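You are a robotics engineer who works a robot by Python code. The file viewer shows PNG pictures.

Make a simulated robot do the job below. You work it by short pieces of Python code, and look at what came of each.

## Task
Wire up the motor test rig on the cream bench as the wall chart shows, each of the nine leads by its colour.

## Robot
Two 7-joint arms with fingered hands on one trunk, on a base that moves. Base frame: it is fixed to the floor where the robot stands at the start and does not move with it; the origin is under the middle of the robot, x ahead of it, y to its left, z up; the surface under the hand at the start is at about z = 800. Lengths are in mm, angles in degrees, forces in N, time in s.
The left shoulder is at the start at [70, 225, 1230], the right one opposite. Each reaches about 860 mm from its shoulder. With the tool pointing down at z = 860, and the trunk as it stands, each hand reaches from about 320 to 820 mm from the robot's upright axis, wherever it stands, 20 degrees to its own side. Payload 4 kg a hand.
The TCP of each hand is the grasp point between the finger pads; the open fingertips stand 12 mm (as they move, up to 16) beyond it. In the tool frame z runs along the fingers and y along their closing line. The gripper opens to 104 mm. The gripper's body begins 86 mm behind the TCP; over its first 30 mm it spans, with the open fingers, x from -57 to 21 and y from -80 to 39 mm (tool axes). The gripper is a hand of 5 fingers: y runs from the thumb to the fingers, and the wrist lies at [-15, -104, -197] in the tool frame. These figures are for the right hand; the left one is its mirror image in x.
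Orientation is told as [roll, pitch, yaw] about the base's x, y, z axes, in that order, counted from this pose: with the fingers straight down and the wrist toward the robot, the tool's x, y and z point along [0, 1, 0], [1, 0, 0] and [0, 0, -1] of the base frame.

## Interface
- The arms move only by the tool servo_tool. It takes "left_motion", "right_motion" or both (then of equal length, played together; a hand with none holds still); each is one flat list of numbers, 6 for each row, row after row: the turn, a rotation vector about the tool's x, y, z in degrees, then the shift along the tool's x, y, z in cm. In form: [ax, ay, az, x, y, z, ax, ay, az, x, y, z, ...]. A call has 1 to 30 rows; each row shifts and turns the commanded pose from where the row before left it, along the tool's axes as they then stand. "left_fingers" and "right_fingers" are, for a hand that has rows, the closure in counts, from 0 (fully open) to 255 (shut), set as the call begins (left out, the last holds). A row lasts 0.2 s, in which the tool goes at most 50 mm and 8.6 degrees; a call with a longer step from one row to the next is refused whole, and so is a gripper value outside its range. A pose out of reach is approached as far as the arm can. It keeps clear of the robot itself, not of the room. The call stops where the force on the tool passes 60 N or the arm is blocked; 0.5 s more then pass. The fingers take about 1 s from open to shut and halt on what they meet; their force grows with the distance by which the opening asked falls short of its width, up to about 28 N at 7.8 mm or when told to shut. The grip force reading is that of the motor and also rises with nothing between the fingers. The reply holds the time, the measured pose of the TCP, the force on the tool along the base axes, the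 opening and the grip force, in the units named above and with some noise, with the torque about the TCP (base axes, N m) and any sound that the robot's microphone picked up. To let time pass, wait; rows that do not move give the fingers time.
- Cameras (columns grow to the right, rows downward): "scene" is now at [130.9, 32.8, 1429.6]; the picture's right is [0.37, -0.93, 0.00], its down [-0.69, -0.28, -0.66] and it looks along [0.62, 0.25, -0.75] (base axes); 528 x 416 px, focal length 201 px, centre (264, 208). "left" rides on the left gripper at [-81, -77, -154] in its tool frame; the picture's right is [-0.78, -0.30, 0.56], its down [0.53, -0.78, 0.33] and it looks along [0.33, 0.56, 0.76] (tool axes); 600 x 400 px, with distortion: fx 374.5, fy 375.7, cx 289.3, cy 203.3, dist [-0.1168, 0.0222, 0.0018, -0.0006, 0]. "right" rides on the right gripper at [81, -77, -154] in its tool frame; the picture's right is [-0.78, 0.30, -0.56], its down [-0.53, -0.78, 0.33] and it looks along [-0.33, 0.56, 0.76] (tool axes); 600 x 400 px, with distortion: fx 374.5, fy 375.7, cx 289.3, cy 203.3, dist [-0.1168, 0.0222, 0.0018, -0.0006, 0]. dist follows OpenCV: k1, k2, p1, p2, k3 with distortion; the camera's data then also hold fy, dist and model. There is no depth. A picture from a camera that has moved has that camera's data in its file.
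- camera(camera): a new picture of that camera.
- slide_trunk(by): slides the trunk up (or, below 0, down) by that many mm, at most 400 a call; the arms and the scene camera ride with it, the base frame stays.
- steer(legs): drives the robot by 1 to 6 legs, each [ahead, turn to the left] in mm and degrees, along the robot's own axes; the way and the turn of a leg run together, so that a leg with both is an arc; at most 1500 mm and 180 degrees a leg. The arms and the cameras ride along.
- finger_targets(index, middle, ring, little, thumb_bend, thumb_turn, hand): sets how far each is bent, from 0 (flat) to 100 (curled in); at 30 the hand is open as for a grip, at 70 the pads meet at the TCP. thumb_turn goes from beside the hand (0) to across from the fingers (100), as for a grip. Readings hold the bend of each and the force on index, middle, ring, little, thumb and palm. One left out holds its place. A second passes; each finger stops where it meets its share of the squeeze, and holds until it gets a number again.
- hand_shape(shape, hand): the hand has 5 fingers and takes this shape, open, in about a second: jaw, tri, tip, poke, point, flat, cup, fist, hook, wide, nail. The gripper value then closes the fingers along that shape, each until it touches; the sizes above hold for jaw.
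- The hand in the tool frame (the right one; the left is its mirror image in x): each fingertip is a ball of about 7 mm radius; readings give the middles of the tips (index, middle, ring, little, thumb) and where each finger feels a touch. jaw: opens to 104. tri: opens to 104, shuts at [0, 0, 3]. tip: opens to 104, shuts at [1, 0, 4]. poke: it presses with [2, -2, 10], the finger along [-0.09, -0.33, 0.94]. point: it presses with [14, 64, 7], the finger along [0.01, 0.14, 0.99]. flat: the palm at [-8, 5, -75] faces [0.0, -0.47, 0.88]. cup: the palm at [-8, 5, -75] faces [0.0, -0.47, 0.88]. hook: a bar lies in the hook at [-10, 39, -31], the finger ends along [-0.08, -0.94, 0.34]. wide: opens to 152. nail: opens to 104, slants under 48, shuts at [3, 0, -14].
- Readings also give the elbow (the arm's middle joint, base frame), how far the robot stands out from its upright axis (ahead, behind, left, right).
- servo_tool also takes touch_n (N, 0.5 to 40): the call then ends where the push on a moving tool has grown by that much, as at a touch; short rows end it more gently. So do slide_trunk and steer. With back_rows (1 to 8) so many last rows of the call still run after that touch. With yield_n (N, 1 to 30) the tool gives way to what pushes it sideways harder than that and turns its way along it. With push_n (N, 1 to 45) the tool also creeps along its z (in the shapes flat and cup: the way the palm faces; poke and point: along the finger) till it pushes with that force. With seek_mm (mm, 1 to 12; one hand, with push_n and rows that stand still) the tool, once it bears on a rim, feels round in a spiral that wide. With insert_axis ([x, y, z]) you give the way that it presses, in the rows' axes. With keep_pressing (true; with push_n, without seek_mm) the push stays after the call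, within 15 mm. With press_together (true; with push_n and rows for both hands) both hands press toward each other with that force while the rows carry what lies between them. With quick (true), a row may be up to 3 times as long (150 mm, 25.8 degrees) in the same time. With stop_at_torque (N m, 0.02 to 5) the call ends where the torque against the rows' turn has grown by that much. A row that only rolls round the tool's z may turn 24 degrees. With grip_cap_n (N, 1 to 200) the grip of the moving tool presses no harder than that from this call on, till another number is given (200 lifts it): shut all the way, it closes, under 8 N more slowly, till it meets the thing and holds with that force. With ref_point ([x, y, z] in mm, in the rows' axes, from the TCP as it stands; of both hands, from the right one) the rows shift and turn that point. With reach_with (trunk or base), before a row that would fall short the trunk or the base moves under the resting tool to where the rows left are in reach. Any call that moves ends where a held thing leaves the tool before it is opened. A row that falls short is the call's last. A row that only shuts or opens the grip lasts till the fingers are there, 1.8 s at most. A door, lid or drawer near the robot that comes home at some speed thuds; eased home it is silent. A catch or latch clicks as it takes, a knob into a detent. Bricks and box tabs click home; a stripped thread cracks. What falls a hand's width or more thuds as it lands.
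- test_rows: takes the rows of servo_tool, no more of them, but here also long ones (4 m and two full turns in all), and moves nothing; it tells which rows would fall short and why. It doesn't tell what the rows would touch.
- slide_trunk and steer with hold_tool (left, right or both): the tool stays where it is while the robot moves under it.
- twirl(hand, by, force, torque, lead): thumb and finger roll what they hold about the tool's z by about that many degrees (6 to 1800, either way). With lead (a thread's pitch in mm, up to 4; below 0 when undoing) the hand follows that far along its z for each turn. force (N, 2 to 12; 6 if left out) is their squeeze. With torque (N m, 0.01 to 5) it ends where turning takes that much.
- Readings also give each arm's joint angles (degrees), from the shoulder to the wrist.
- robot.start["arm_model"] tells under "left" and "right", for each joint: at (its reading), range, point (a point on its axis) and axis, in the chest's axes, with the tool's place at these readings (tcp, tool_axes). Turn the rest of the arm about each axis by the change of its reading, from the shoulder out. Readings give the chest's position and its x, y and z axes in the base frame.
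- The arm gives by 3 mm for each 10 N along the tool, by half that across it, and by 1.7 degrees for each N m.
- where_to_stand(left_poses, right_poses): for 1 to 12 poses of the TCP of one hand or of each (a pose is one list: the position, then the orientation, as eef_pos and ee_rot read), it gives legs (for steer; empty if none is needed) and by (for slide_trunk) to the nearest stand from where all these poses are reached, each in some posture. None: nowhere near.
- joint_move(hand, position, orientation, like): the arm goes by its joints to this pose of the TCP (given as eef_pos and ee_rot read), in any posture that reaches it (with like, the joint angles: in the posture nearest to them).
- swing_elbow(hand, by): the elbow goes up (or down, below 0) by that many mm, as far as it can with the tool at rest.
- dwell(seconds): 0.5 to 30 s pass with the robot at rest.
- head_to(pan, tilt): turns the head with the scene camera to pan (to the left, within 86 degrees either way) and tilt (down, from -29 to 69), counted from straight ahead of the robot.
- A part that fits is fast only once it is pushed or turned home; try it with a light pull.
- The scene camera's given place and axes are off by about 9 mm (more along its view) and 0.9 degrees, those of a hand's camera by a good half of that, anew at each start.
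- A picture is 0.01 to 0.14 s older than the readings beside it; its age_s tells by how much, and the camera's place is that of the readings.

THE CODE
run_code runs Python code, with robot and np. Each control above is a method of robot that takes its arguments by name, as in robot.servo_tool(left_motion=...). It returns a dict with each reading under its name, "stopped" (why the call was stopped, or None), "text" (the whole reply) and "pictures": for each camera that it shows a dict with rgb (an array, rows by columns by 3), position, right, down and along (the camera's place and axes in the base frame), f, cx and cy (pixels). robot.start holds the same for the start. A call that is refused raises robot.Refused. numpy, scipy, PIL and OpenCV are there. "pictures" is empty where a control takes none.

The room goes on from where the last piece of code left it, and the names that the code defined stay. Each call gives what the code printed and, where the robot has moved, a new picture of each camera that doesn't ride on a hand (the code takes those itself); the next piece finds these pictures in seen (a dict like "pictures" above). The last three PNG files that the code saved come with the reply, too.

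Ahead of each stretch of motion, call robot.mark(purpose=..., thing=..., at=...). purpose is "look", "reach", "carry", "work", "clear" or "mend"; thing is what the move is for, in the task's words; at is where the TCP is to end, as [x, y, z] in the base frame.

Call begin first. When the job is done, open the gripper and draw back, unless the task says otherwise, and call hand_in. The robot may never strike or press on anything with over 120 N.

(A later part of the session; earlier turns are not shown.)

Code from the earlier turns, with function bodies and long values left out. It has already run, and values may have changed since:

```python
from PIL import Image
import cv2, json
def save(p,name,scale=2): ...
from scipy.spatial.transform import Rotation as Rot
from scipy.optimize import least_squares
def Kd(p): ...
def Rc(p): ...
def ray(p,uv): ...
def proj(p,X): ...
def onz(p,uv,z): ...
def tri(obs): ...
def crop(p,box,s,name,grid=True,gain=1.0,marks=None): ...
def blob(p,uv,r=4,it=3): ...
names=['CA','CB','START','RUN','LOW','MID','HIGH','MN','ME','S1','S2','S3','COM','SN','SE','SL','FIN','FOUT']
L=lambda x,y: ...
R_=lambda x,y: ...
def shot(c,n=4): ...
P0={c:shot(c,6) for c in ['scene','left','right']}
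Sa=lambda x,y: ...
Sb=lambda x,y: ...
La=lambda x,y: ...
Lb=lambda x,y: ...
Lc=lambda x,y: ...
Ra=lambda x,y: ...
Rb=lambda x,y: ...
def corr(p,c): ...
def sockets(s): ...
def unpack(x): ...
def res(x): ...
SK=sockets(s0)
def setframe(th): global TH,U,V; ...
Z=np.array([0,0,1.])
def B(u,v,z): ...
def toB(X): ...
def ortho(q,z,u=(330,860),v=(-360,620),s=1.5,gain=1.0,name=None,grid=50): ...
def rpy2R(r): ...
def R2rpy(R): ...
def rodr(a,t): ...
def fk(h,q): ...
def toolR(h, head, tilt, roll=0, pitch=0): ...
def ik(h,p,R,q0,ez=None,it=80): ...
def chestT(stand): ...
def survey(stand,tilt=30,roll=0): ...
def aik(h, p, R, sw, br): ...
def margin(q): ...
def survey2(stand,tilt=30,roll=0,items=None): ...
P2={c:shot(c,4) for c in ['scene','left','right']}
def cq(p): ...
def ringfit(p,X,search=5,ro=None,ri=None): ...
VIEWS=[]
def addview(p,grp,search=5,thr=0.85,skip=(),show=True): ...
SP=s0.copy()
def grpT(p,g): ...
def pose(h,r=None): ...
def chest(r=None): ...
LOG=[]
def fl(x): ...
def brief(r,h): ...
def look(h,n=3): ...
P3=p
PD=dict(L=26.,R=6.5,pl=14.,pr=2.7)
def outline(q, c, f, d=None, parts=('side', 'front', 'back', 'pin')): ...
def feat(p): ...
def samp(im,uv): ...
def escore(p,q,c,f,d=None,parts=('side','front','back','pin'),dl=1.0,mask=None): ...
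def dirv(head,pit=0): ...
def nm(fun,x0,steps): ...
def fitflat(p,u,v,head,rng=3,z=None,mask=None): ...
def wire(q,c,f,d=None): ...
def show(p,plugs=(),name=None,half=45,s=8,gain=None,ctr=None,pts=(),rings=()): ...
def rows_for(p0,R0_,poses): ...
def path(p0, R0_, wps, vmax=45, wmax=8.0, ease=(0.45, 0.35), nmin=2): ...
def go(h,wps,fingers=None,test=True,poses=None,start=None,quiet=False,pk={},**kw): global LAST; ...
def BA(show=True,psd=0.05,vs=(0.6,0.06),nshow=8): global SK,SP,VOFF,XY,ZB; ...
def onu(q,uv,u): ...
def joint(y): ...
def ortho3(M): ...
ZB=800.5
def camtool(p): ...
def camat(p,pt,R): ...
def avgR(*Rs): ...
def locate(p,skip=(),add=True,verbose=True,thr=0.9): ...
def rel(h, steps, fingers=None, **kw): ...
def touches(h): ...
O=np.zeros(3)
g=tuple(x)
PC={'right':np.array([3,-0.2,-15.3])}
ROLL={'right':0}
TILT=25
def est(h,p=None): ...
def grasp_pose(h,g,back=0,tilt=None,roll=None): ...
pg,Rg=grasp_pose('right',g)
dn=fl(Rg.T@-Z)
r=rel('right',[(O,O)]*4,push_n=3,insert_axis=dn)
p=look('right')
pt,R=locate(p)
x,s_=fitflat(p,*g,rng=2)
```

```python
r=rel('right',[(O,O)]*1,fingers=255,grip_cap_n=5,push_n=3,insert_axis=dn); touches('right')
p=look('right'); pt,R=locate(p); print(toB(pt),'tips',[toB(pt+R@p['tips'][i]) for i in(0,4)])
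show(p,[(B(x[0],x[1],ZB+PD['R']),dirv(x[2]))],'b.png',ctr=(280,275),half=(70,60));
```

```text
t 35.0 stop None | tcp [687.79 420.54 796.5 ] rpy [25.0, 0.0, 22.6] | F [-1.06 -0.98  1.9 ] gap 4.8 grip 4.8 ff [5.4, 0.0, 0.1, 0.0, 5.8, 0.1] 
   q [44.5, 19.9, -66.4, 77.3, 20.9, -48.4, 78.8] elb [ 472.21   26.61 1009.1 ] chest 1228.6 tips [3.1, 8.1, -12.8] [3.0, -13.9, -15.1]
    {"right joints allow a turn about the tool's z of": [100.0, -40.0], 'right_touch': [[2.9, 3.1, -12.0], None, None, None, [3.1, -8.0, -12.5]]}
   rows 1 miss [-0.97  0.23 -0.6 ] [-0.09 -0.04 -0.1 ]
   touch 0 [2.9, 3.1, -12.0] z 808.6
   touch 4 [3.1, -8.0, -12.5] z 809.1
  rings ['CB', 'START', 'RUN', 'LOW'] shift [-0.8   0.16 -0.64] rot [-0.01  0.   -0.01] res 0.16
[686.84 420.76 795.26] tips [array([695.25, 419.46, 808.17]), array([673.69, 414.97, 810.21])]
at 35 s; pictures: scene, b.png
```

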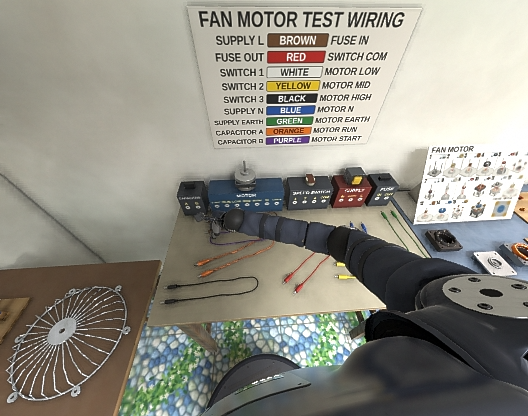

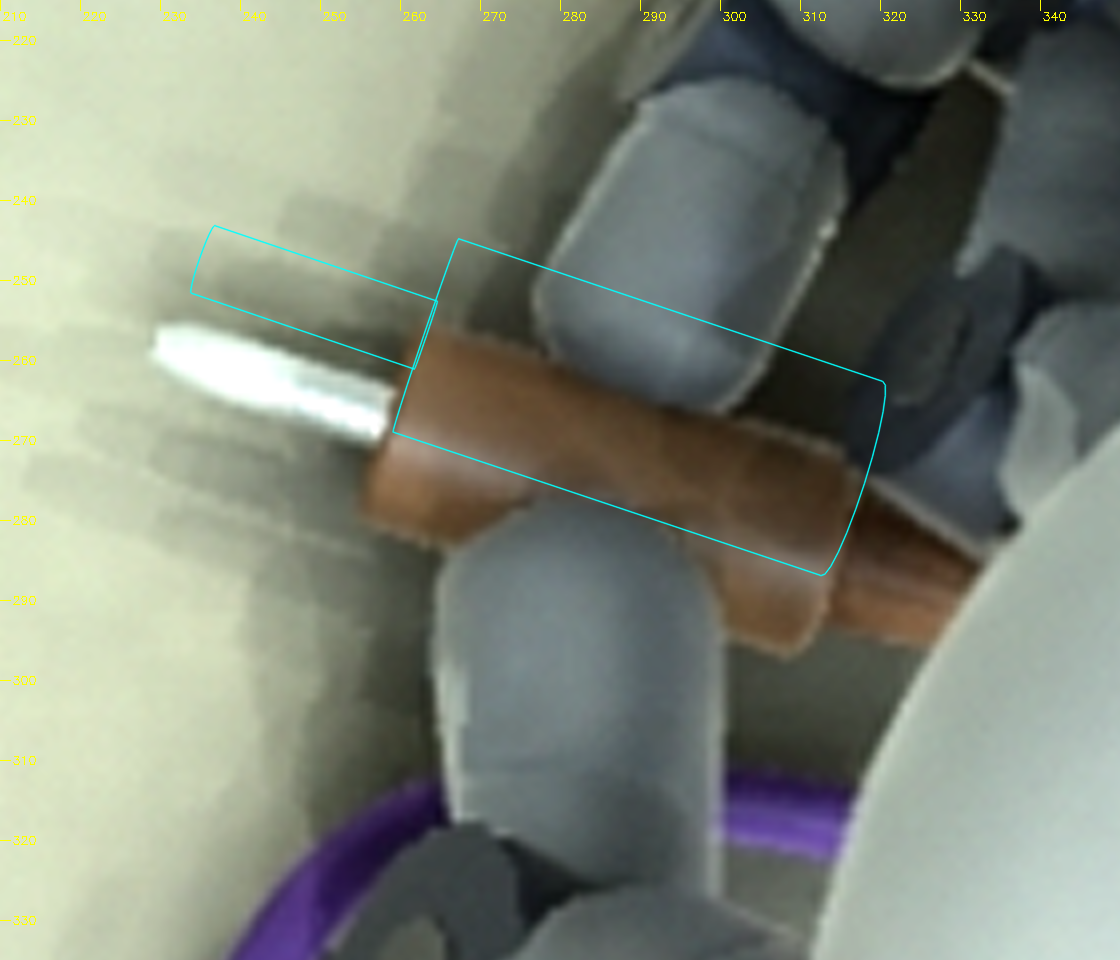

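```python
robot.mark(purpose='carry',thing='brown lead, first plug',at=fl(SK['SL']-U*12))
r=rel('right',[(Z*6,O),(Z*8,O),(Z*8,O)]); touches('right')
p=look('right'); a=show(p,[],None,ctr=(280,275),half=(60,50),s=6)
r=rel('right',[(Z*8,O),(Z*10,O),(Z*10,O),(Z*8,O)],grip_cap_n=14,fingers=255); touches('right')
p=look('right'); b=show(p,[],None,ctr=(280,275),half=(60,50),s=6); Image.fromarray(np.hstack([a,b])).save('b.png'); save(p,'a.png',2)
```

```text
t 36.0 stop None | tcp [687.72 420.66 816.5 ] rpy [25.0, -0.1, 22.6] | F [-0.18  0.97 -0.1 ] gap 4.6 grip 5.2 ff [5.9, 0.0, 0.0, 0.1, 6.0, 0.0] 
   q [45.5, 20.8, -65.5, 80.5, 22.1, -51.4, 78.3] elb [ 474.63   26.85 1014.7 ] chest 1228.6 tips [3.1, 8.1, -12.8] [3.0, -12.8, -15.0]
    {"right joints allow a turn about the tool's z of": [100.0, -40.0], 'right_touch': [[2.8, 2.5, -10.2], None, None, None, [3.1, -8.0, -12.3]]}
   rows 3 miss [-0.07  0.12 -2.  ] [ 0.04 -0.09 -0.  ]
   touch 0 [2.8, 2.5, -10.2] z 826.9
   touch 4 [3.1, -8.0, -12.3] z 828.9
t 37.3 stop None | tcp [686.9  419.42 851.8 ] rpy [24.9, 0.0, 22.5] | F [ 0.1  -0.02 -0.3 ] gap 3.2 grip 6.1 ff [8.1, 0.0, 0.0, 0.0, 8.0, 0.2] 
   q [47.5, 22.0, -64.0, 85.1, 24.4, -56.4, 77.6] elb [ 481.94   17.48 1022.  ] chest 1228.6 tips [5.1, 7.5, -13.4] [3.0, -12.8, -15.0]
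    {"right joints allow a turn about the tool's z of": [110.0, -40.0], 'right_touch': [[3.5, 3.0, -10.2], None, None, None, [4.3, -7.4, -10.2]]}
   rows 4 miss [-0.81 -1.24 -0.7 ] [-0.13  0.05 -0.1 ]
   touch 0 [3.5, 3.0, -10.2] z 862.5
   touch 4 [4.3, -7.4, -10.2] z 862.9
at 37 s; pictures: scene, b.png, a.png
```

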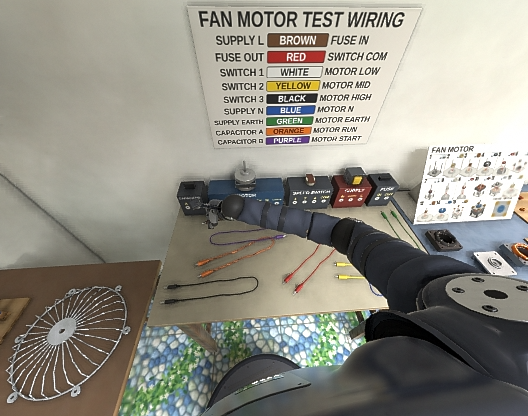

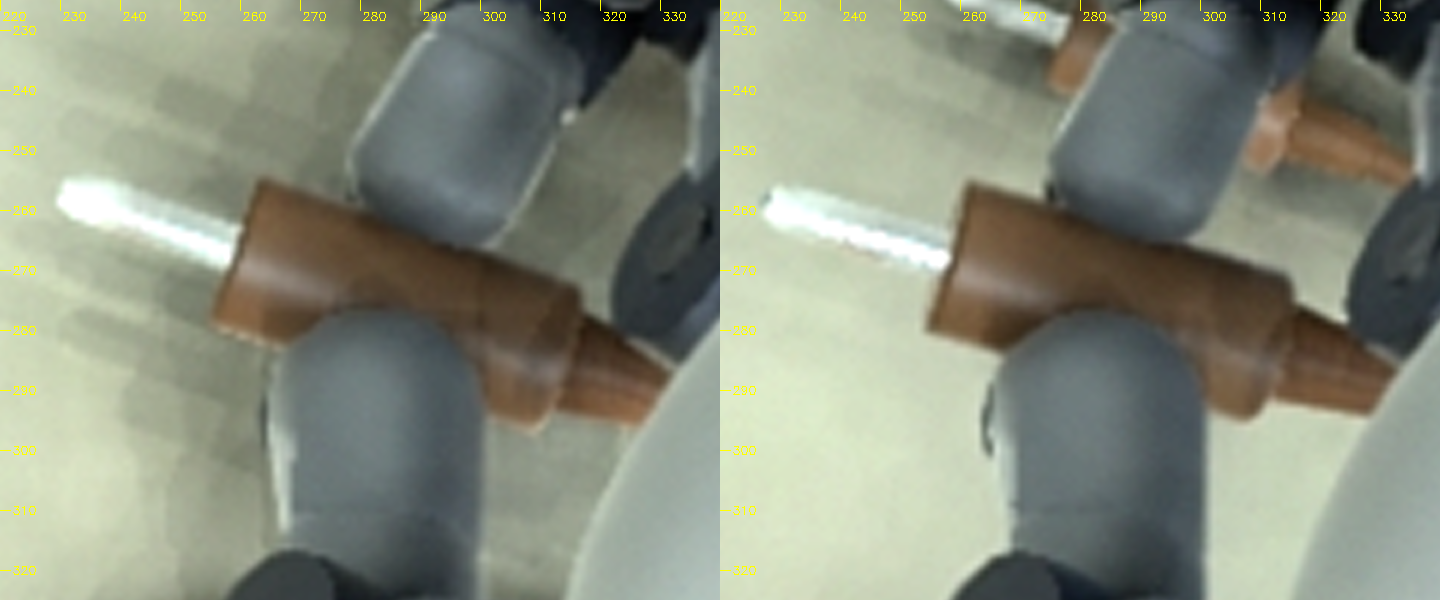

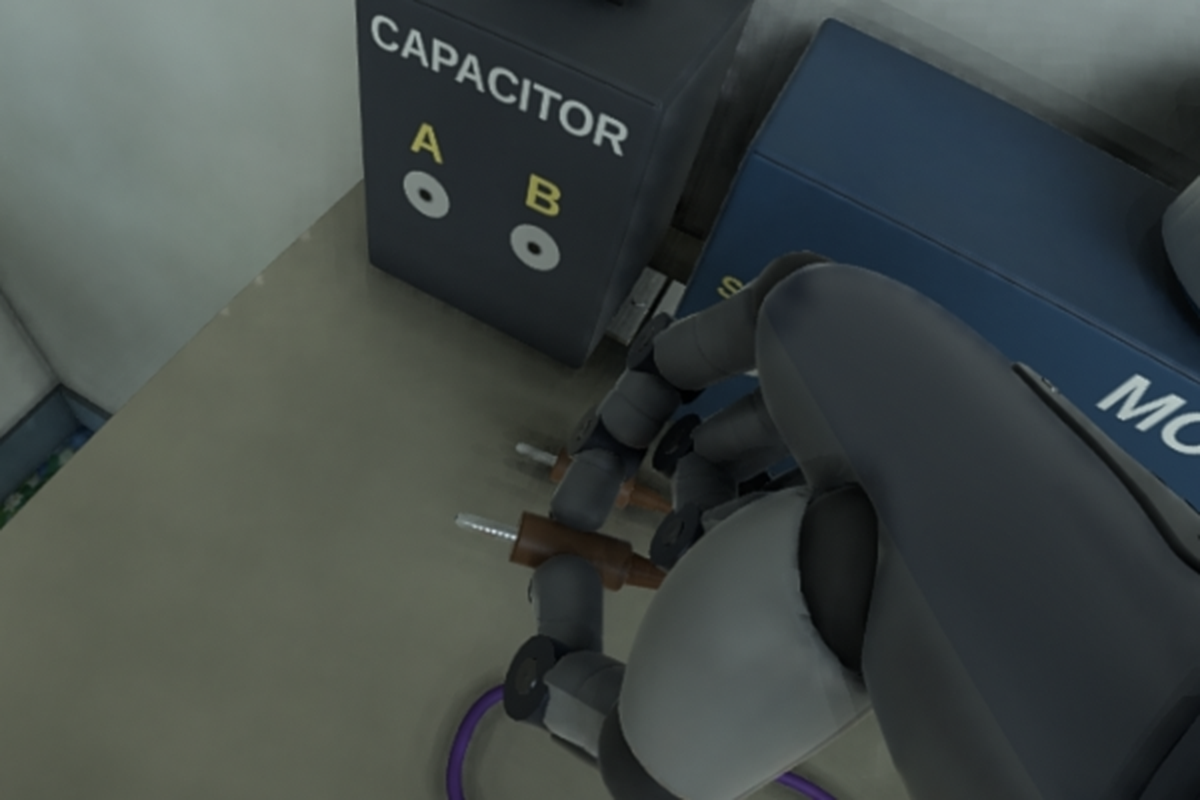

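```python
def tcam(p): return cq(camat(p,np.zeros(3),np.eye(3)))
def fdir(h,a,y):
    a,y=np.radians([a,y]); s=1 if h=='right' else -1
    return np.array([s*np.cos(a)*np.cos(y),np.sin(y),np.sin(a)*np.cos(y)])
def lin(p):
    if 'lin' not in p:
        g=np.sqrt(p['rgbf']+4); m=g.mean(2,keepdims=True); p['lin']=np.concatenate([(g-m)*2.5,m],2)
    return p['lin']
def samples(q,c,f,d):
    L,R=d['L'],d['R']; o=q['position']-c; op=o-f*(o@f); D=np.linalg.norm(op); e1=op/D; e2=np.cross(f,e1); X=[];N=[];K=[]
    def side(r,ts,k):
        al=np.arccos(r/D)
        for s in(1,-1):
            nn=np.cos(al)*e1+s*np.sin(al)*e2
            for t in ts: X.append(c+f*t+nn*r);N.append(nn);K.append(k)
    side(R,np.linspace(-L/2+1.8,L/2-1.8,20),0)
    for a in np.radians([-62,-54,-46,-38,-30,-20,-10,0,10,20,30,38,46,54,62]):
        nn=np.cos(a)*e1+np.sin(a)*e2
        X.append(c+f*L/2+nn*R*0.97);N.append(f);K.append(1)
    for a in np.radians([-66,-60,-54,-48,48,54,60,66]):
        nn=np.cos(a)*e1+np.sin(a)*e2
        X.append(c-f*L/2+nn*R*0.97);N.append(-f);K.append(2)
    side(d['pr'],np.linspace(L/2+2,L/2+d['pl']-3,8),3)
    return np.array(X),np.array(N),np.array(K)
def fingermask(q,tips,uv):
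    h=q['cam']; s=1 if h=='right' else -1
    a=proj(q,tips[4]); b=proj(q,tips[4]+np.array([0,-25,-12])); t=np.clip((uv-a)@(b-a)/((b-a)@(b-a)),0,1)
    return np.linalg.norm(uv-a-t[:,None]*(b-a),axis=1)>21
def findedges(p,q,c,f,d,rng,tips=None):
    X,N,K=samples(q,c,f,d); a=proj(q,X); n=proj(q,X+N*0.5)-a; n/=np.linalg.norm(n,axis=1)[:,None]
    ts=np.arange(-rng,rng+.01,0.1); F=lin(p)
    if 'ref' not in p or True:
        ctr=proj(q,np.array([c+f*t for t in (7,8,9,10)])); col=np.median(samp(F,ctr),0)
    pts=a[:,None]+ts[None,:,None]*n[:,None]; nn=np.repeat(n,len(ts),0); pts=pts.reshape(-1,2); tt=nn[:,::-1]*[1,-1]
    g=sum(samp(F,pts+nn*0.9+tt*k)-samp(F,pts-nn*0.9+tt*k) for k in(-0.7,0,0.7))/3
    g=np.linalg.norm(g,axis=1).reshape(len(a),-1)*np.exp(-(ts/(2*rng))**2)
    i=g.argmax(1); ok=(i>0)&(i<len(ts)-1)&(g.max(1)>0.25)
    if tips is not None: ok&=fingermask(q,tips,a)
    return a+ts[i][:,None]*n,n,ok,K
def fithand(p,x0=None,prior=None,d=None,rngs=(3,2,1.5),coarse=True,verbose=True):
    h=p['cam']; q=tcam(p); d=d or PD; tips=p['tips']; s=1 if h=='right' else -1
    x=np.array([s*3,-2,-11,TILT,0.] if x0 is None else x0,float)
    if coarse:
        yy,xx=np.mgrid[0:400,0:600]; mask=np.ones((400,600)); sub=(slice(200,350),slice(200,400))
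        mask[sub]=fingermask(q,tips,np.c_[xx[sub].ravel(),yy[sub].ravel()]).reshape(150,200)
        f0=fdir(h,x[3],0); cand=[(-escore(p,q,x[:3]+f0*a+[0,b,0],fdir(h,x[3],x[4]+y),d,dl=1.5,mask=mask),a,b,y) for a in np.arange(-5,5.1,1) for b in np.arange(-4,4.1,0.8) for y in(-9,-6,-3,0,3,6,9)]
        _,a,b,y=min(cand); x[:3]+=f0*a+[0,b,0]; x[4]+=y
    x=np.r_[x,0,0]
    for rng in rngs:
        dd=lambda x:dict(d,R=d['R']+x[5],pr=d['pr']+x[6])
        E,n,ok,K=findedges(p,q,x[:3],fdir(h,x[3],x[4]),dd(x),rng,tips); sg=np.array([0.6,0.5,0.6,1.2])[K]
        def res(x):
            X,_,_=samples(q,x[:3],fdir(h,x[3],x[4]),dd(x)); r=(((proj(q,X)-E)*n).sum(1)/sg)[ok]
            r=np.sign(r)*np.sqrt(2*0.5**2*(np.sqrt(1+(r/0.5)**2)-1))
            return np.r_[r,x[5]/0.15,x[6]/0.3,(prior(x) if prior else [(x[2]+11)/30,(x[3]-TILT)/60])]
        sol=least_squares(res,x); x=sol.x
    sd=np.sqrt(np.diag(np.linalg.inv(sol.jac.T@sol.jac)))
    if verbose: print('  in hand',x,'sd',sd[:5],'n',[int(ok[K==k].sum()) for k in range(4)],'tip',x[:3]+fdir(h,x[3],x[4])*(d['L']/2+d['pl']))
    p['edges']=E[ok]; return x[:5]
def showhand(p,x,name=None,half=(60,42),s=9,sock=None):
    h=p['cam']; q=camat(p,np.zeros(3),np.eye(3)); ctr=proj(cq(q),x[:3]+fdir(h,x[3],x[4])*7)
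    out=show(q,[(x[:3],fdir(h,x[3],x[4]))],None,half=half,s=s,ctr=ctr)
    x0,y0=int(ctr[0]-half[0]),int(ctr[1]-half[1])
    for e in p.get('edges',[]): cv2.circle(out,(int((e[0]-x0)*s),int((e[1]-y0)*s)),2,(255,0,0),-1)
    if name: Image.fromarray(out).save(name)
    return out
PD.update(L=25.6,R=5.9,pl=13.6,pr=2.0)
P8=p; ims=[]
for i in(-4,-2):
    l=dict(LOG[i]); l['rgbf']=l['rgb'].astype(float); xh=fithand(l); ims.append(showhand(l,xh,s=6))
xh=fithand(P8); ims.append(showhand(P8,xh,s=6))
l=dict(LOG[-3]); l['rgbf']=l['rgb'].astype(float); x3=fithand(l); ims.append(showhand(l,x3,s=6))
Image.fromarray(np.vstack([np.hstack(ims[:2]),np.hstack(ims[2:])])).save('a.png')
```

```text
in hand [  0.89   0.29 -10.46  25.64   0.14   0.16  -0.34] sd [0.61 0.53 0.99 2.99 1.4 ] n [40, 15, 4, 16] tip [24.69  0.36  0.96]
  in hand [-0.28 -2.48 -8.13 25.4  -0.75 -0.26 -0.37] sd [0.6  0.48 0.94 2.97 1.34] n [24, 15, 8, 16] tip [23.57 -2.83  3.19]
  in hand [-0.12 -2.26 -7.15 23.25 -4.36 -0.14 -0.4 ] sd [0.82 0.68 1.31 2.97 1.34] n [23, 15, 8, 16] tip [24.07 -4.27  3.24]
  in hand [-0.13 -2.73 -7.99 27.71 -1.61 -0.05 -0.29] sd [0.51 0.4  0.77 3.27 1.44] n [24, 15, 8, 16] tip [23.23 -3.47  4.28]
at 37 s; pictures: a.png
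```

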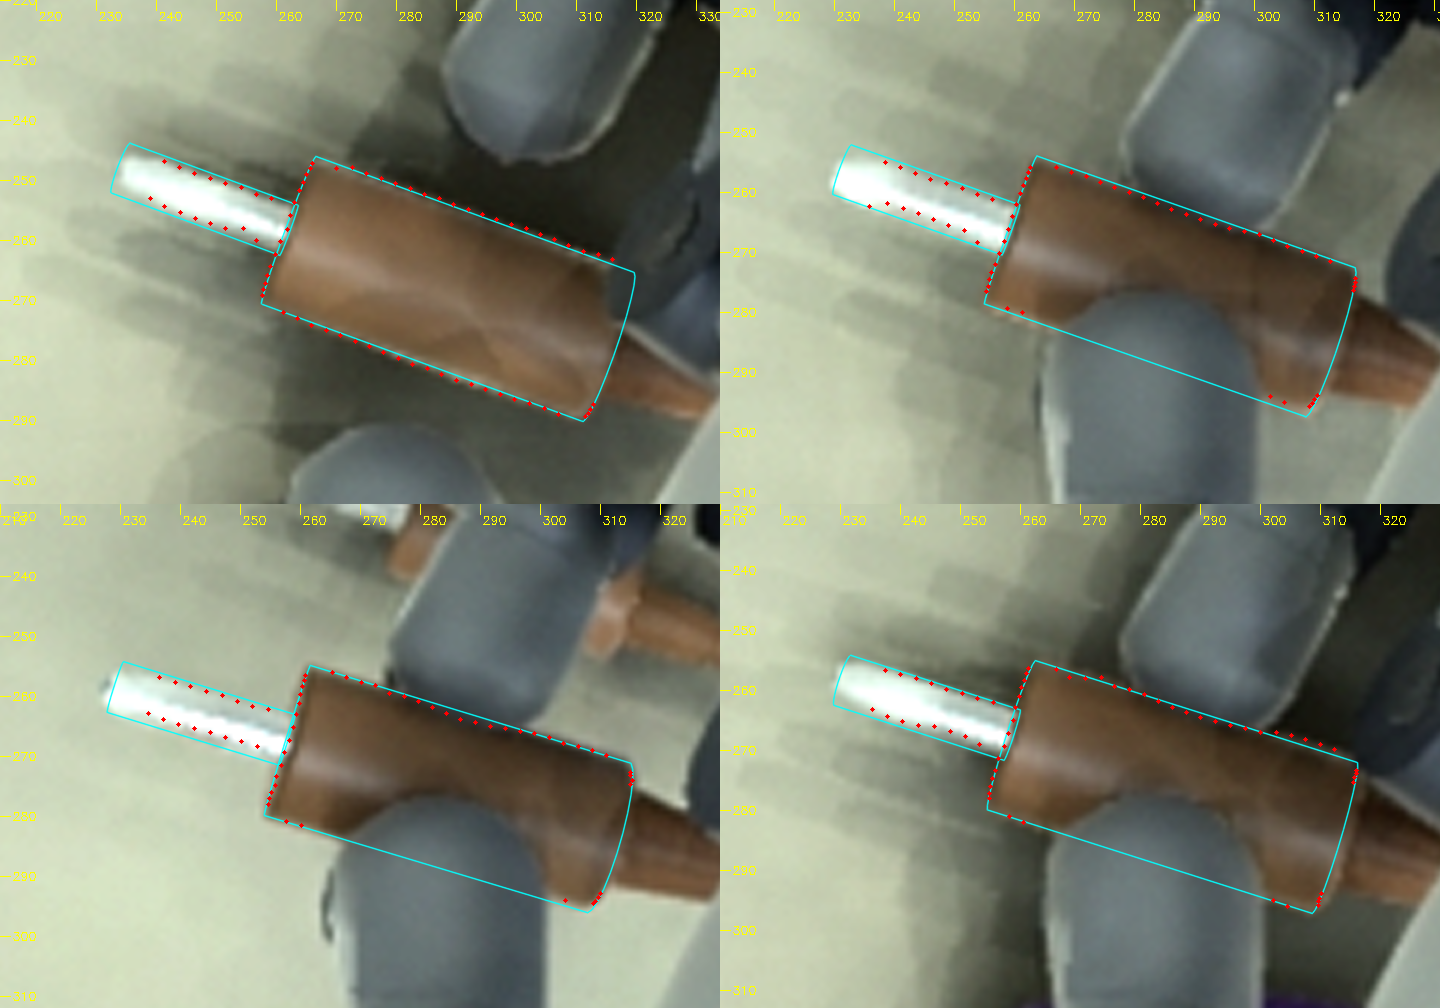

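```python
def ins_pose(h,xh,name,gap,roll=0):
    # tool pose that puts the held plug's axis on the socket's axis, pin tip 'gap' before the face
    ft=fdir(h,xh[3],xh[4]); R1=toolR(h,0,xh[3],roll); a=R1@ft; w=np.cross(a,U); R=Rot.from_rotvec(w/max(np.linalg.norm(w),1e-9)*np.arcsin(np.linalg.norm(w))).as_matrix()@R1
    tip=xh[:3]+ft*(PD['L']/2+PD['pl']); return SK[name]-U*gap-R@tip,R
XH=np.array([1.2,-3.4,-9.8,24.5,-3.8])
pI,RI_=ins_pose('right',XH,'SL',35); print(toB(pI),R2rpy(RI_))
w1=(B(655,290,915),toolR('right',55,25)); w2=(B(590,20,985),toolR('right',5,25)); w3=(B(575,-160,990),toolR('right',0,25)); w4=(pI-U*40+Z*35,RI_)
ps=path(*pose('right'),[w1,w2,w3,w4,(pI,RI_)],vmax=42); print(len(ps))
print(robot.test_rows(right_motion=rows_for(*pose('right'),ps))['text'])
```

```text
[ 715.22 -193.42  838.72] [ 24.5    0.   -80.24]
24
every row is in reach
right fingertips at the last pose, as now bent (base frame): [[744.0, -26.0, 853.0], [712.0, -21.0, 889.0], [694.0, -24.0, 889.0], [681.0, -25.0, 888.0], [738.0, -7.0, 854.0]]
at 37 s; pictures: scene
```

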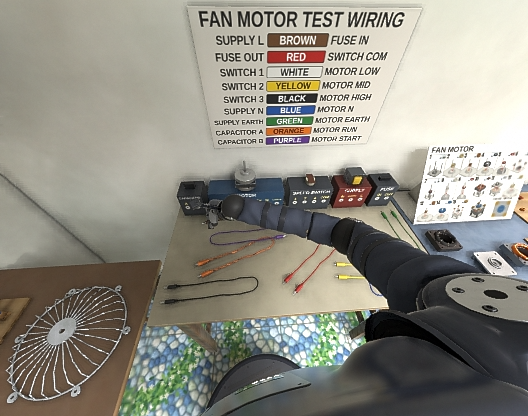

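```python
r=go('right',None,poses=ps,test=False); touches('right')
p=look('right',4); pt,R=locate(p); print(toB(pt)); xh=fithand(p,XH); P9=p
save(p,'a.png',2); showhand(p,xh,'b.png')
ps_=shot('scene',4); ortho(cq(ps_),ZB+4,u=(340,830),v=(-380,600),name='c.png');
```

```text
t 43.2 stop None | tcp [ 718.52 -194.51  840.1 ] rpy [24.3, -0.2, -79.8] | F [ 0.95 -0.33  0.7 ] gap 2.2 grip 5.8 ff [8.7, 0.1, 0.0, 0.1, 8.9, 0.1] 
   q [14.2, 14.2, 31.1, 90.7, -27.8, -80.6, 83.8] elb [343.28  -7.2  924.3 ] chest 1228.4 tips [4.2, 6.4, -12.5] [3.7, -12.9, -15.3]
    {"right joints allow a turn about the tool's z of": [140.0, -360.0], 'right_touch': [[3.4, 3.0, -9.8], None, None, None, [3.0, -8.2, -11.3]]}
   rows 24 miss [ 3.3  -1.09  1.38] [-0.23  0.16  0.44]
   touch 0 [3.4, 3.0, -9.8] z 850.4
   touch 4 [3.0, -8.2, -11.3] z 851.6
  rings ['SE', 'SL', 'FIN', 'FOUT'] shift [-0.87 -0.68 -0.64] rot [ 0.01  0.01 -0.07] res 0.42
[ 717.37 -194.6   839.06]
  in hand [ 2.32 -3.94 -8.64 15.61  3.1  -0.14 -0.38] sd [0.97 0.8  1.65 2.87 1.34] n [24, 15, 8, 16] tip [27.71 -2.52 -1.54]
at 44 s; pictures: scene, a.png, b.png, c.png
```

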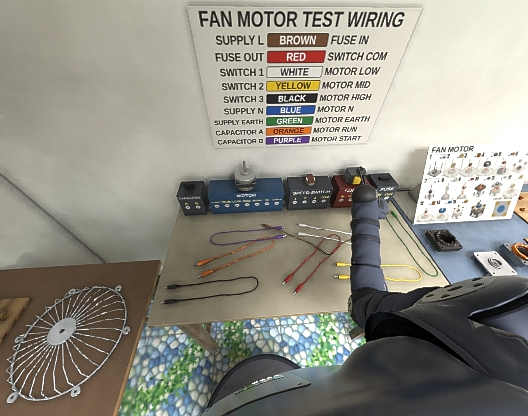

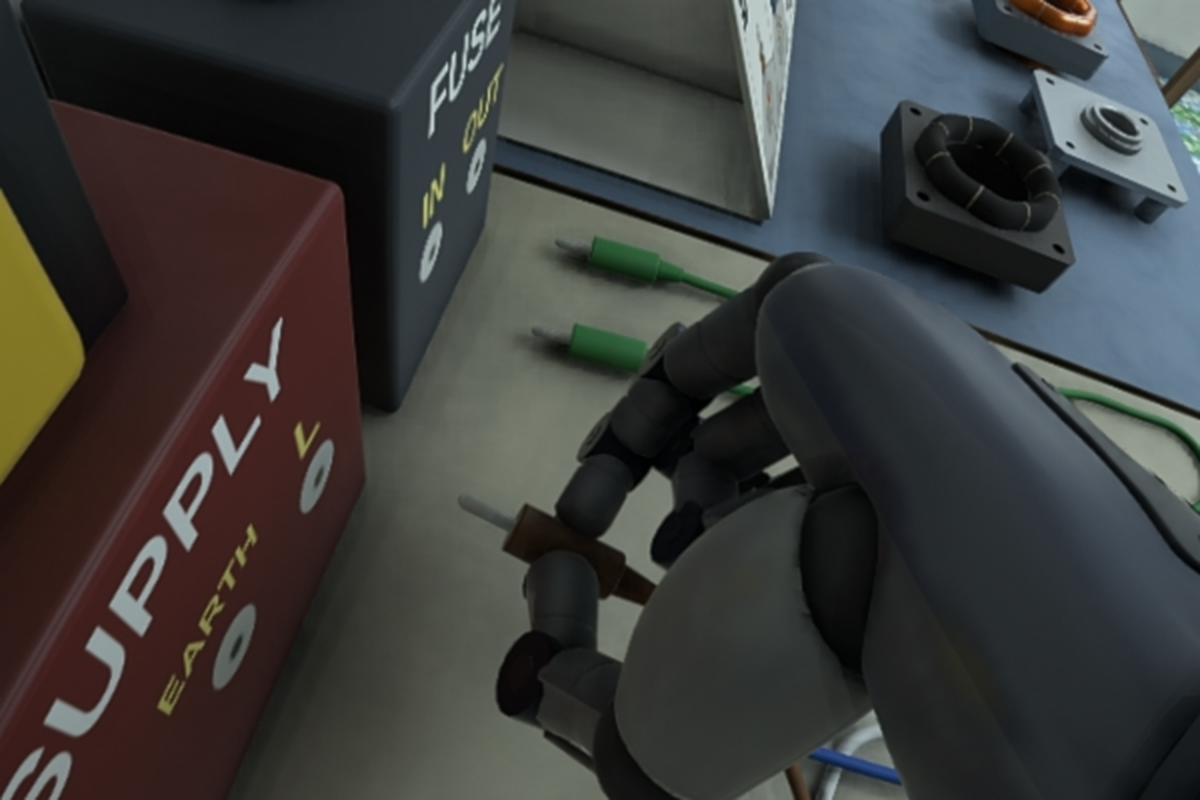

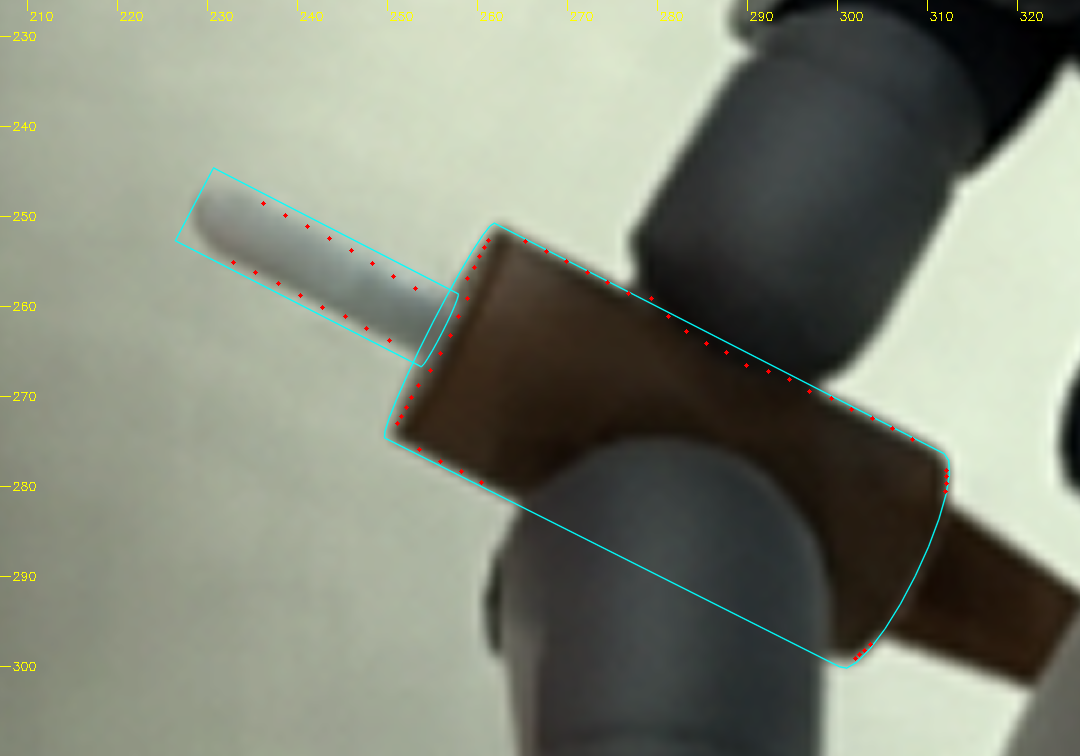

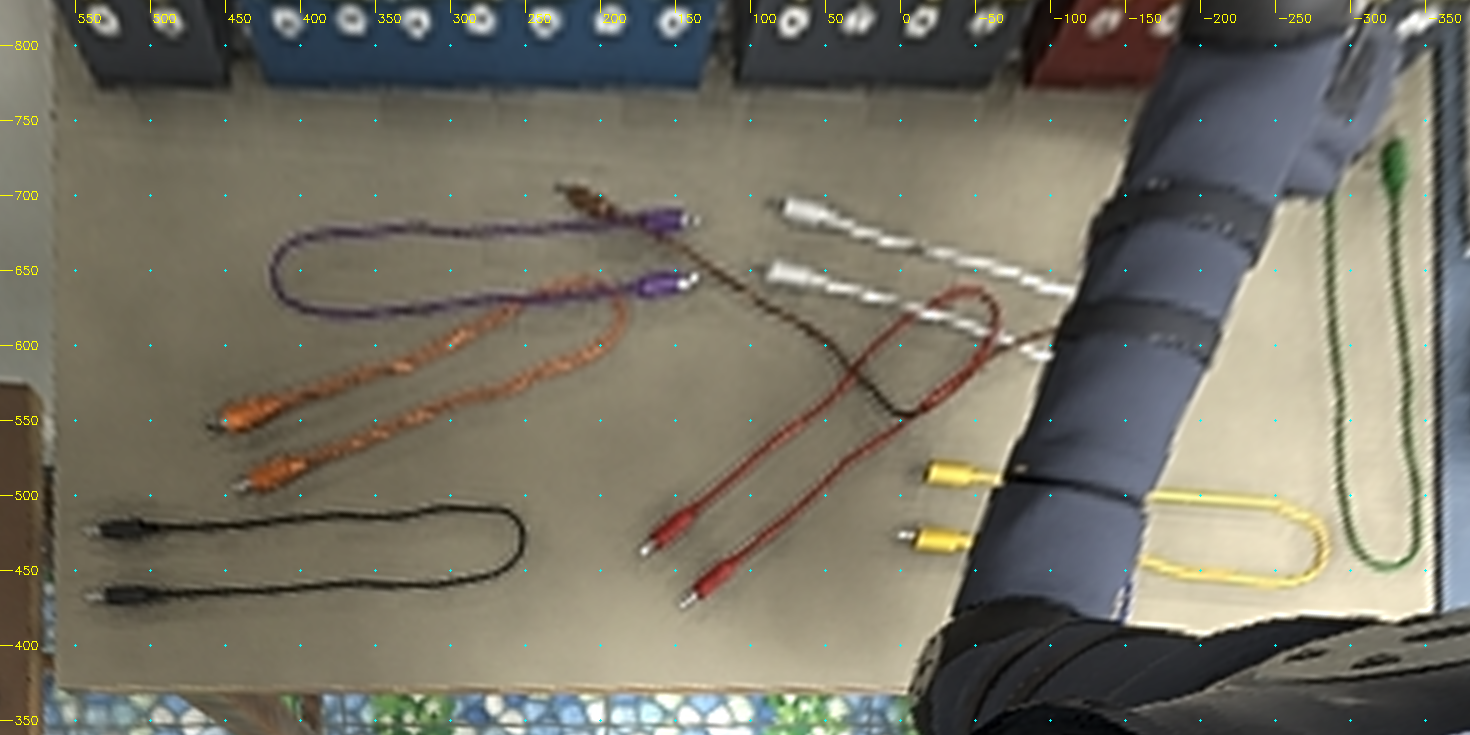

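```python
BA(vs=(0.5,0.08),nshow=9)
qL,qR,qS=cq(P0['left']),cq(P0['right']),cq(P0['scene']); qS2=cq(P2['scene'])
print('knob top',[toB(x) if i==0 else x for i,x in enumerate(tri([(qL,La(672,95)),(qS,(150+796/6,130+200/6)),(qS2,(930/3,531/3))]))])
print('shaft top',[toB(x) if i==0 else x for i,x in enumerate(tri([(qL,La(60,462)),(cq(P3),(543,54)),(qS2,(732/3,483/3))]))])
print('motor top centre',[toB(x) if i==0 else x for i,x in enumerate(tri([(qL,La(135,520)),(cq(P3),(512,100))]))])
print('button box top front-left',[toB(x) if i==0 else x for i,x in enumerate(tri([(qR,Ra(976,190)),(qS2,(1050/3,527/3))]))])
print('button box top back-left',[toB(x) if i==0 else x for i,x in enumerate(tri([(qR,Ra(1002,114)),(qS2,(1036/3,505/3)),(qS,(150+1013/6,130+180/6))]))])
print('button',[toB(x) if i==0 else x for i,x in enumerate(tri([(qR,Ra(1016,268)),(qS2,(1071/3,542/3)),(qS,(150+1054/6,130+260/6))]))])
print('supply top corner',toB(onu(cq(P9),(170,94),SP[1])),'fuse top',toB(onu(cq(P9),(197,52),SP[1])))
print('wall',[toB(x) if i==0 else x for i,x in enumerate(tri([(qL,(150,143)),(cq(P2['right']),(361.5,89.5))]))])
crop(ps_,(300,150,420,250),10,'a.png');
```

```text
scene [ -0.16   7.46 -12.29   0.74   0.15  -0.49] +- [1.19 1.9  0.93 0.12 0.09 0.08]
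left [-2.48 -0.85 -0.83 -0.1  -0.51 -0.29] +- [2.11 1.83 0.99 0.18 0.19 0.1 ]
right [ 3.57  1.62  9.73  0.3   0.36 -0.01] +- [0.76 0.79 0.83 0.08 0.06 0.07]
[  13.74  775.35  848.81   40.    510.87  396.86   82.66 -111.21 -265.08] +- [0.08 0.5  1.   0.03 0.77 0.72 0.71 0.79 0.9 ]
zb 800.33 0.68 cost 59.1
('right', 2, array([-0.94,  1.8 ]), 1.43)
('right', 2, array([ 0.26, -2.22]), 1.58)
('right', 2, array([ 0.76, -0.7 ]), 0.73)
('right', 2, array([ 0.17, -0.45]), 0.35)
('right', 2, array([ 0.82, -0.36]), 0.63)
('right', 2, array([-0.36, -0.29]), 0.33)
('right', 4, array([-0.58,  0.78]), 0.72)
('right', 4, array([-1.04,  0.69]), 0.91)
('right', 4, array([0.34, 0.34]), 0.37)
knob top [array([815.26,  23.8 , 942.59]), [6.0, 5.5, 1.5]]
shaft top [array([ 817.65,  276.09, 1026.59]), [0.9, 1.6, 0.8]]
motor top centre [array([815.52, 277.01, 985.74]), [0.2, 0.2]]
button box top front-left [array([ 791.1 , -119.59,  961.17]), [0.4, 0.4]]
button box top back-left [array([ 845.87, -122.88,  957.63]), [0.6, 2.0, 2.1]]
button [array([ 782.65, -149.99,  943.27]), [0.3, 0.5, 0.7]]
supply top corner [ 775.35 -216.59  911.38] fuse top [ 775.35 -241.11  912.66]
wall [array([ 871.29,  380.37, 1048.59]), [1.1, 1.1]]
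at 44 s; pictures: a.png
```

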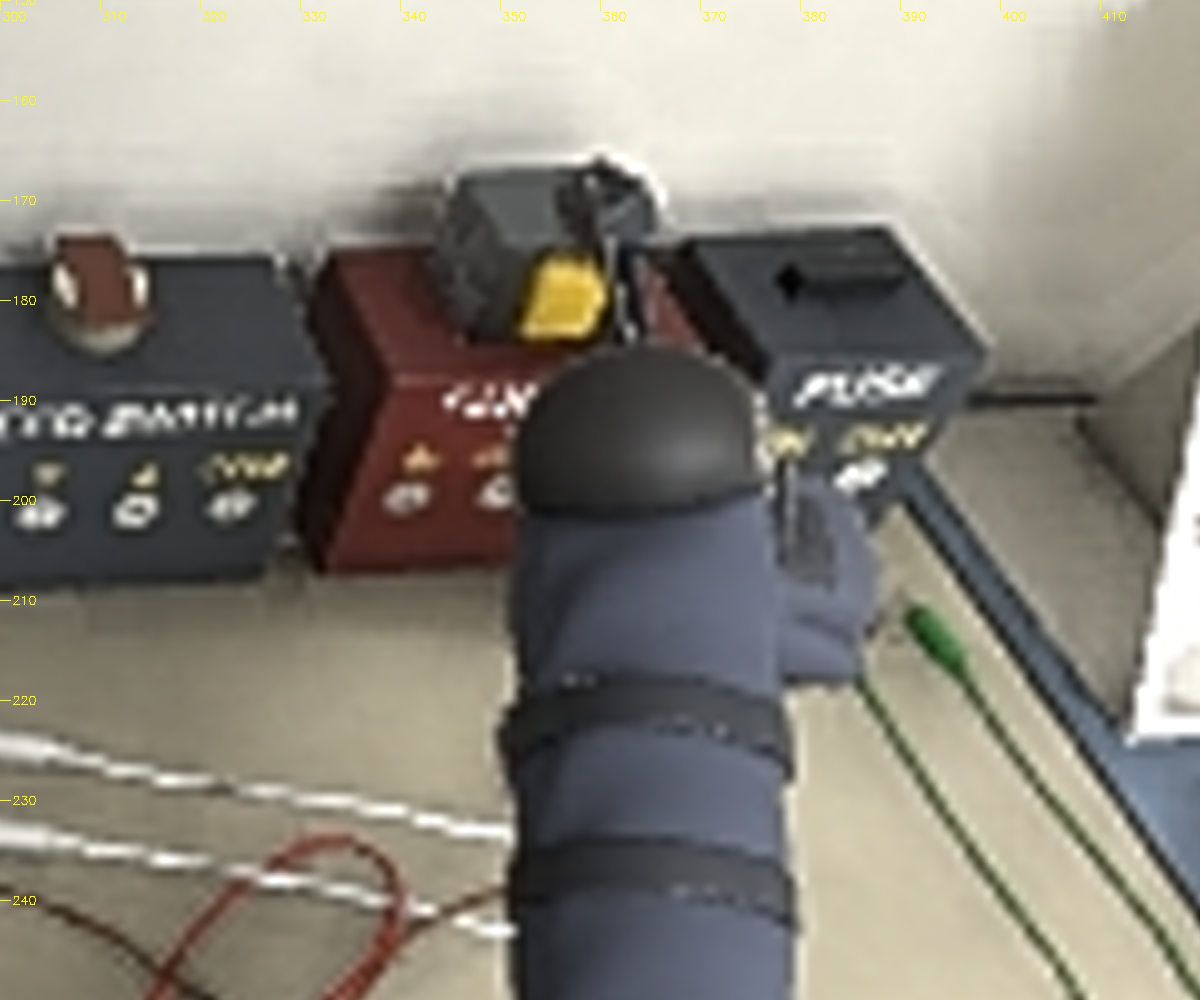

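```python
pt,R=locate(P9,add=False)
pri=lambda x:[(x[1]+3.0)/0.8,(x[3]-20)/6]
xh=fithand(P9,xh,prior=pri,coarse=False)
def report(p,xh,name):
    h=p['cam']; pt,R=p['est']; f=R@fdir(h,xh[3],xh[4]); tip=pt+R@xh[:3]+f*(PD['L']/2+PD['pl']); d=toB(tip-SK[name]); fb=toB(f)
    print('  tip-socket (u,v,z)',d,'yaw %.1f pitch %.1f'%(np.degrees(np.arctan2(fb[1],fb[0])),np.degrees(np.arcsin(fb[2])))); return d
report(P9,xh,'SL')
pI,RI_=ins_pose('right',xh,'SL',4)
robot.mark(purpose='carry',thing='brown lead into SUPPLY L',at=fl(pI))
r=go('right',[(pI,RI_)],start=(pt,R),pk=dict(vmax=10,wmax=4),touch_n=6); touches('right')
p=look('right',4); pt,R=locate(p); xh=fithand(p,xh,prior=pri); report(p,xh,'SL'); P10=p
save(p,'a.png',2); show(p,[(pt+R@xh[:3],R@fdir('right',xh[3],xh[4]))],'b.png',ctr=(255,260),half=(70,50),rings=[SK['SL']],s=9);
```

```text
rings ['SE', 'SL', 'FIN', 'FOUT'] shift [-0.13  0.   -0.26] rot [ 0.    0.   -0.03] res 0.22
  in hand [ 2.78 -3.43 -6.87 18.14  4.18 -0.09 -0.36] sd [0.65 0.54 1.11 2.45 1.17] n [25, 15, 4, 16] tip [27.8  -1.51  1.32]
  tip-socket (u,v,z) [-31.91  -4.91   0.86] yaw -7.7 pitch 6.2
t 45.1 stop None | tcp [ 745.25 -194.    841.3 ] rpy [18.3, 0.2, -72.3] | F [0.14 0.58 0.1 ] gap 2.7 grip 8.5 ff [7.9, 0.0, 0.0, 0.0, 8.3, 0.0] 
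   q [19.3, 18.4, 28.8, 83.3, -23.7, -81.3, 75.6] elb [371.2  -21.14 939.5 ] chest 1228.4 tips [4.2, 6.4, -12.5] [3.7, -12.9, -15.3]
    {"right joints allow a turn about the tool's z of": [110.0, -90.0], 'right_touch': [[2.2, 2.1, -10.2], None, None, None, [3.2, -8.1, -10.9]]}
   rows 4 miss [ 0.55  0.68 -0.11] [ 0.24 -0.09 -0.21]
   touch 0 [2.2, 2.1, -10.2] z 851.7
   touch 4 [3.2, -8.1, -10.9] z 852.7
  rings ['FIN'] shift [ 0.52 -0.23  0.23] rot [-0.   -0.    0.01] res 0.07
  in hand [ 2.36 -3.53 -6.41 20.2   4.93 -0.1  -0.29] sd [0.6  0.49 1.02 2.82 1.3 ] n [25, 15, 4, 16] tip [27.04 -1.26  2.68]
  tip-socket (u,v,z) [-3.77  0.09 -1.37] yaw -1.0 pitch -1.9
at 45 s; pictures: scene, a.png, b.png
```

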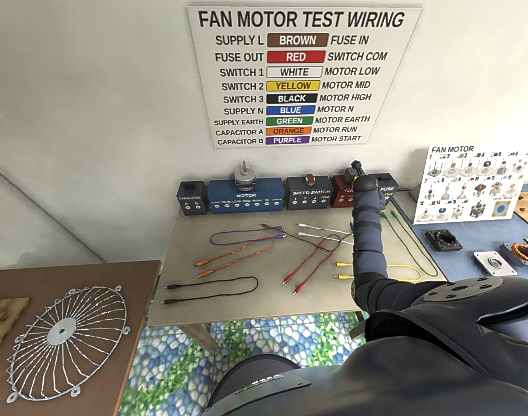

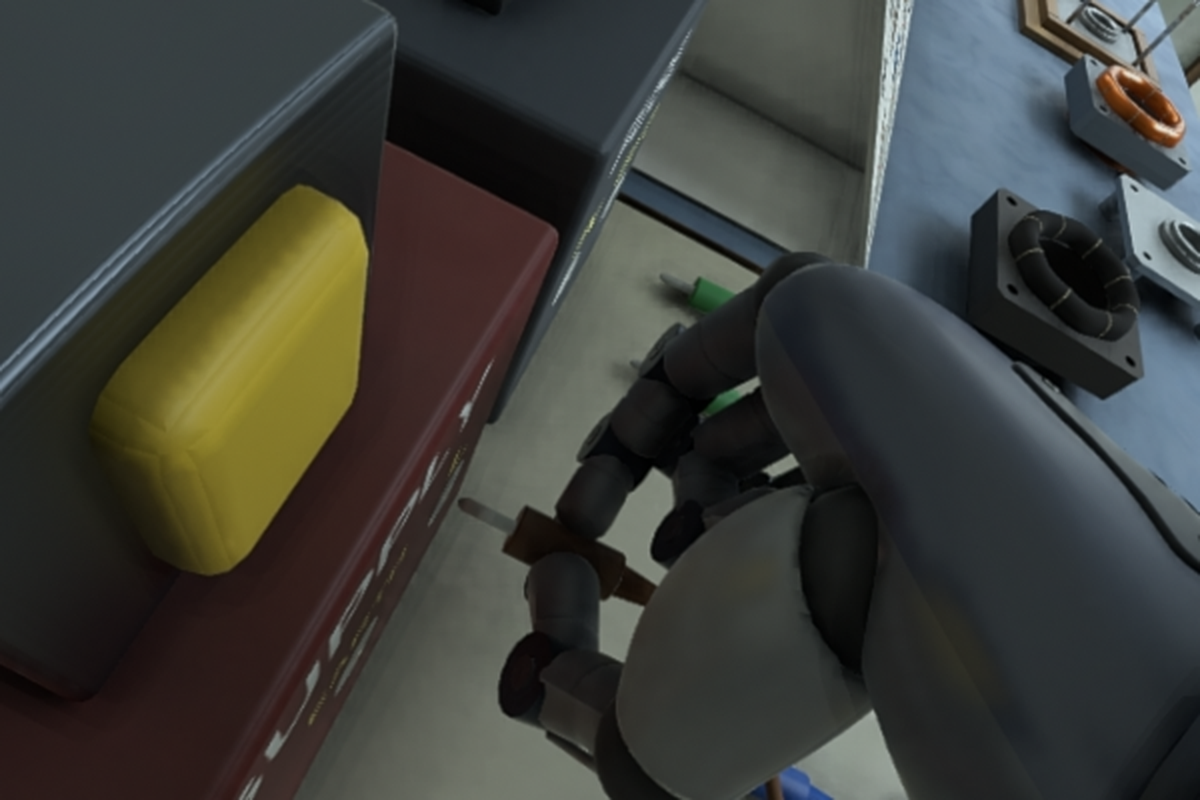

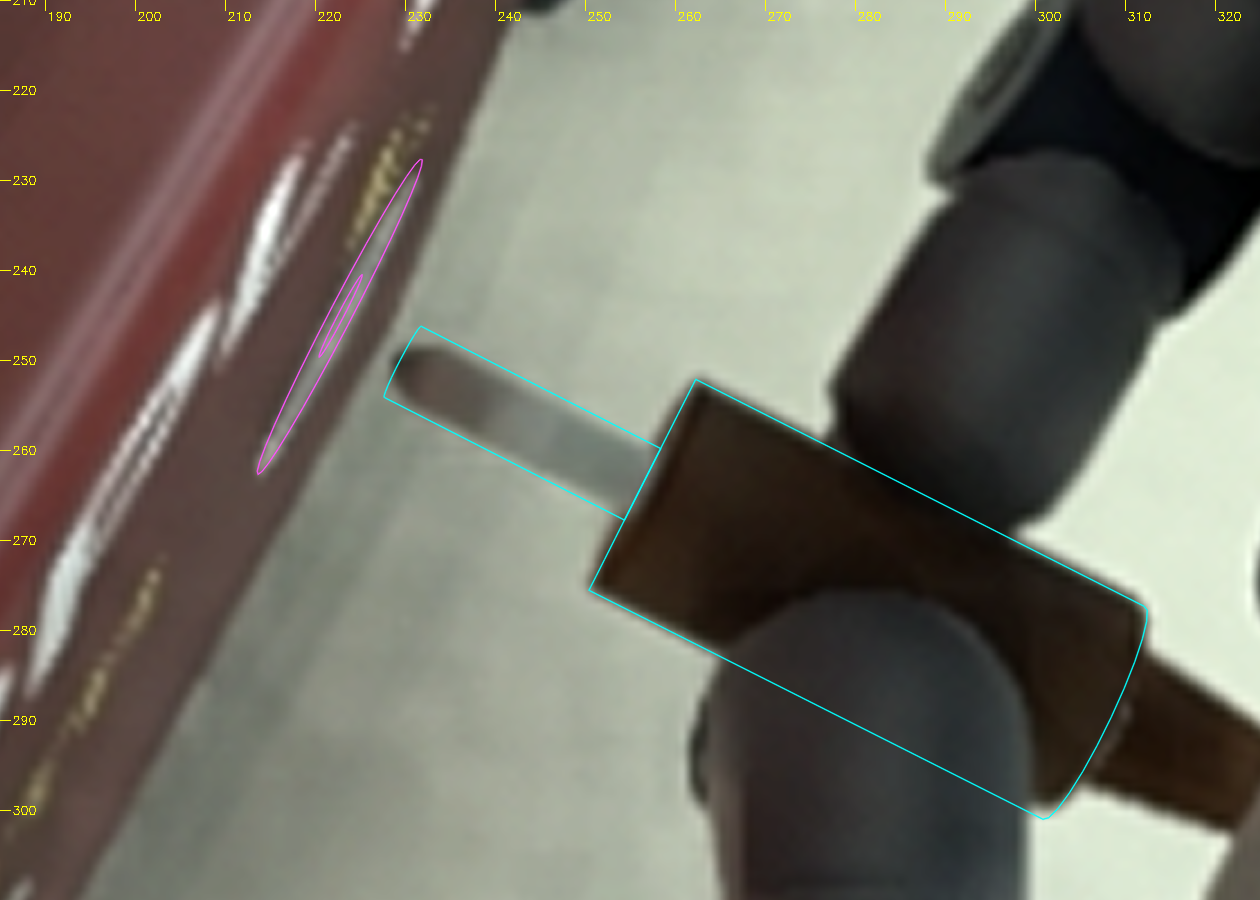

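```python
VIEWS.pop()
robot.mark(purpose='work',thing='brown lead into SUPPLY L',at=fl(pt+U*17.5))
r=rel('right',[(U*1.5+Z*0.9,O)]+[(U*1.3,O)]*12,touch_n=4); touches('right')
p=look('right',4); pt,R=locate(p,skip=names); xh2=fithand(p,xh,prior=pri); report(p,xh2,'SL')
save(p,'a.png',2); show(p,[(pt+R@xh2[:3],R@fdir('right',xh2[3],xh2[4]))],'b.png',ctr=(255,260),half=(70,50),rings=[SK['SL']],s=9);
```

```text
t 47.1 stop stopped in row 6 (right hand): the force on the tool changed by as much as was asked; the commanded pose now lies on the row's line, as far along as the tool got | tcp [ 748.79 -194.66  842.4 ] rpy [18.5, 0.1, -72.4] | F [-2.36  1.3   0.2 ] gap 2.6 grip 13.6 ff [11.6, 0.0, 0.1, 0.0, 12.1, 0.0] 
   q [20.0, 18.5, 28.6, 82.5, -23.9, -81.0, 75.7] elb [375.4  -22.48 947.7 ] chest 1228.4 tips [6.7, 6.7, -12.1] [2.9, -12.9, -15.5]
    {"right joints allow a turn about the tool's z of": [100.0, -90.0], 'stopped in row 6 (right hand)': "the force on the tool changed by as much as was asked; the commanded pose now lies on the row's line, as far along as the tool got", 'right_touch': [[3.7, 2.6, -8.9], None, None, None, [5.8, -8.9, -8.8]]}
   rows 13 miss [-13.56  -0.66   0.2 ] [-0.03 -0.22 -0.1 ]
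   touch 0 [3.7, 2.6, -8.9] z 852.0
   touch 4 [5.8, -8.9, -8.8] z 852.6
  in hand [ 1.34 -3.47 -6.39 21.08  3.57 -0.12 -0.32] sd [0.61 0.5  1.03 2.82 1.29] n [25, 15, 4, 16] tip [25.93 -1.82  3.08]
  tip-socket (u,v,z) [-0.55  0.47 -1.26] yaw 0.4 pitch -2.6
at 47 s; pictures: scene, a.png, b.png
```

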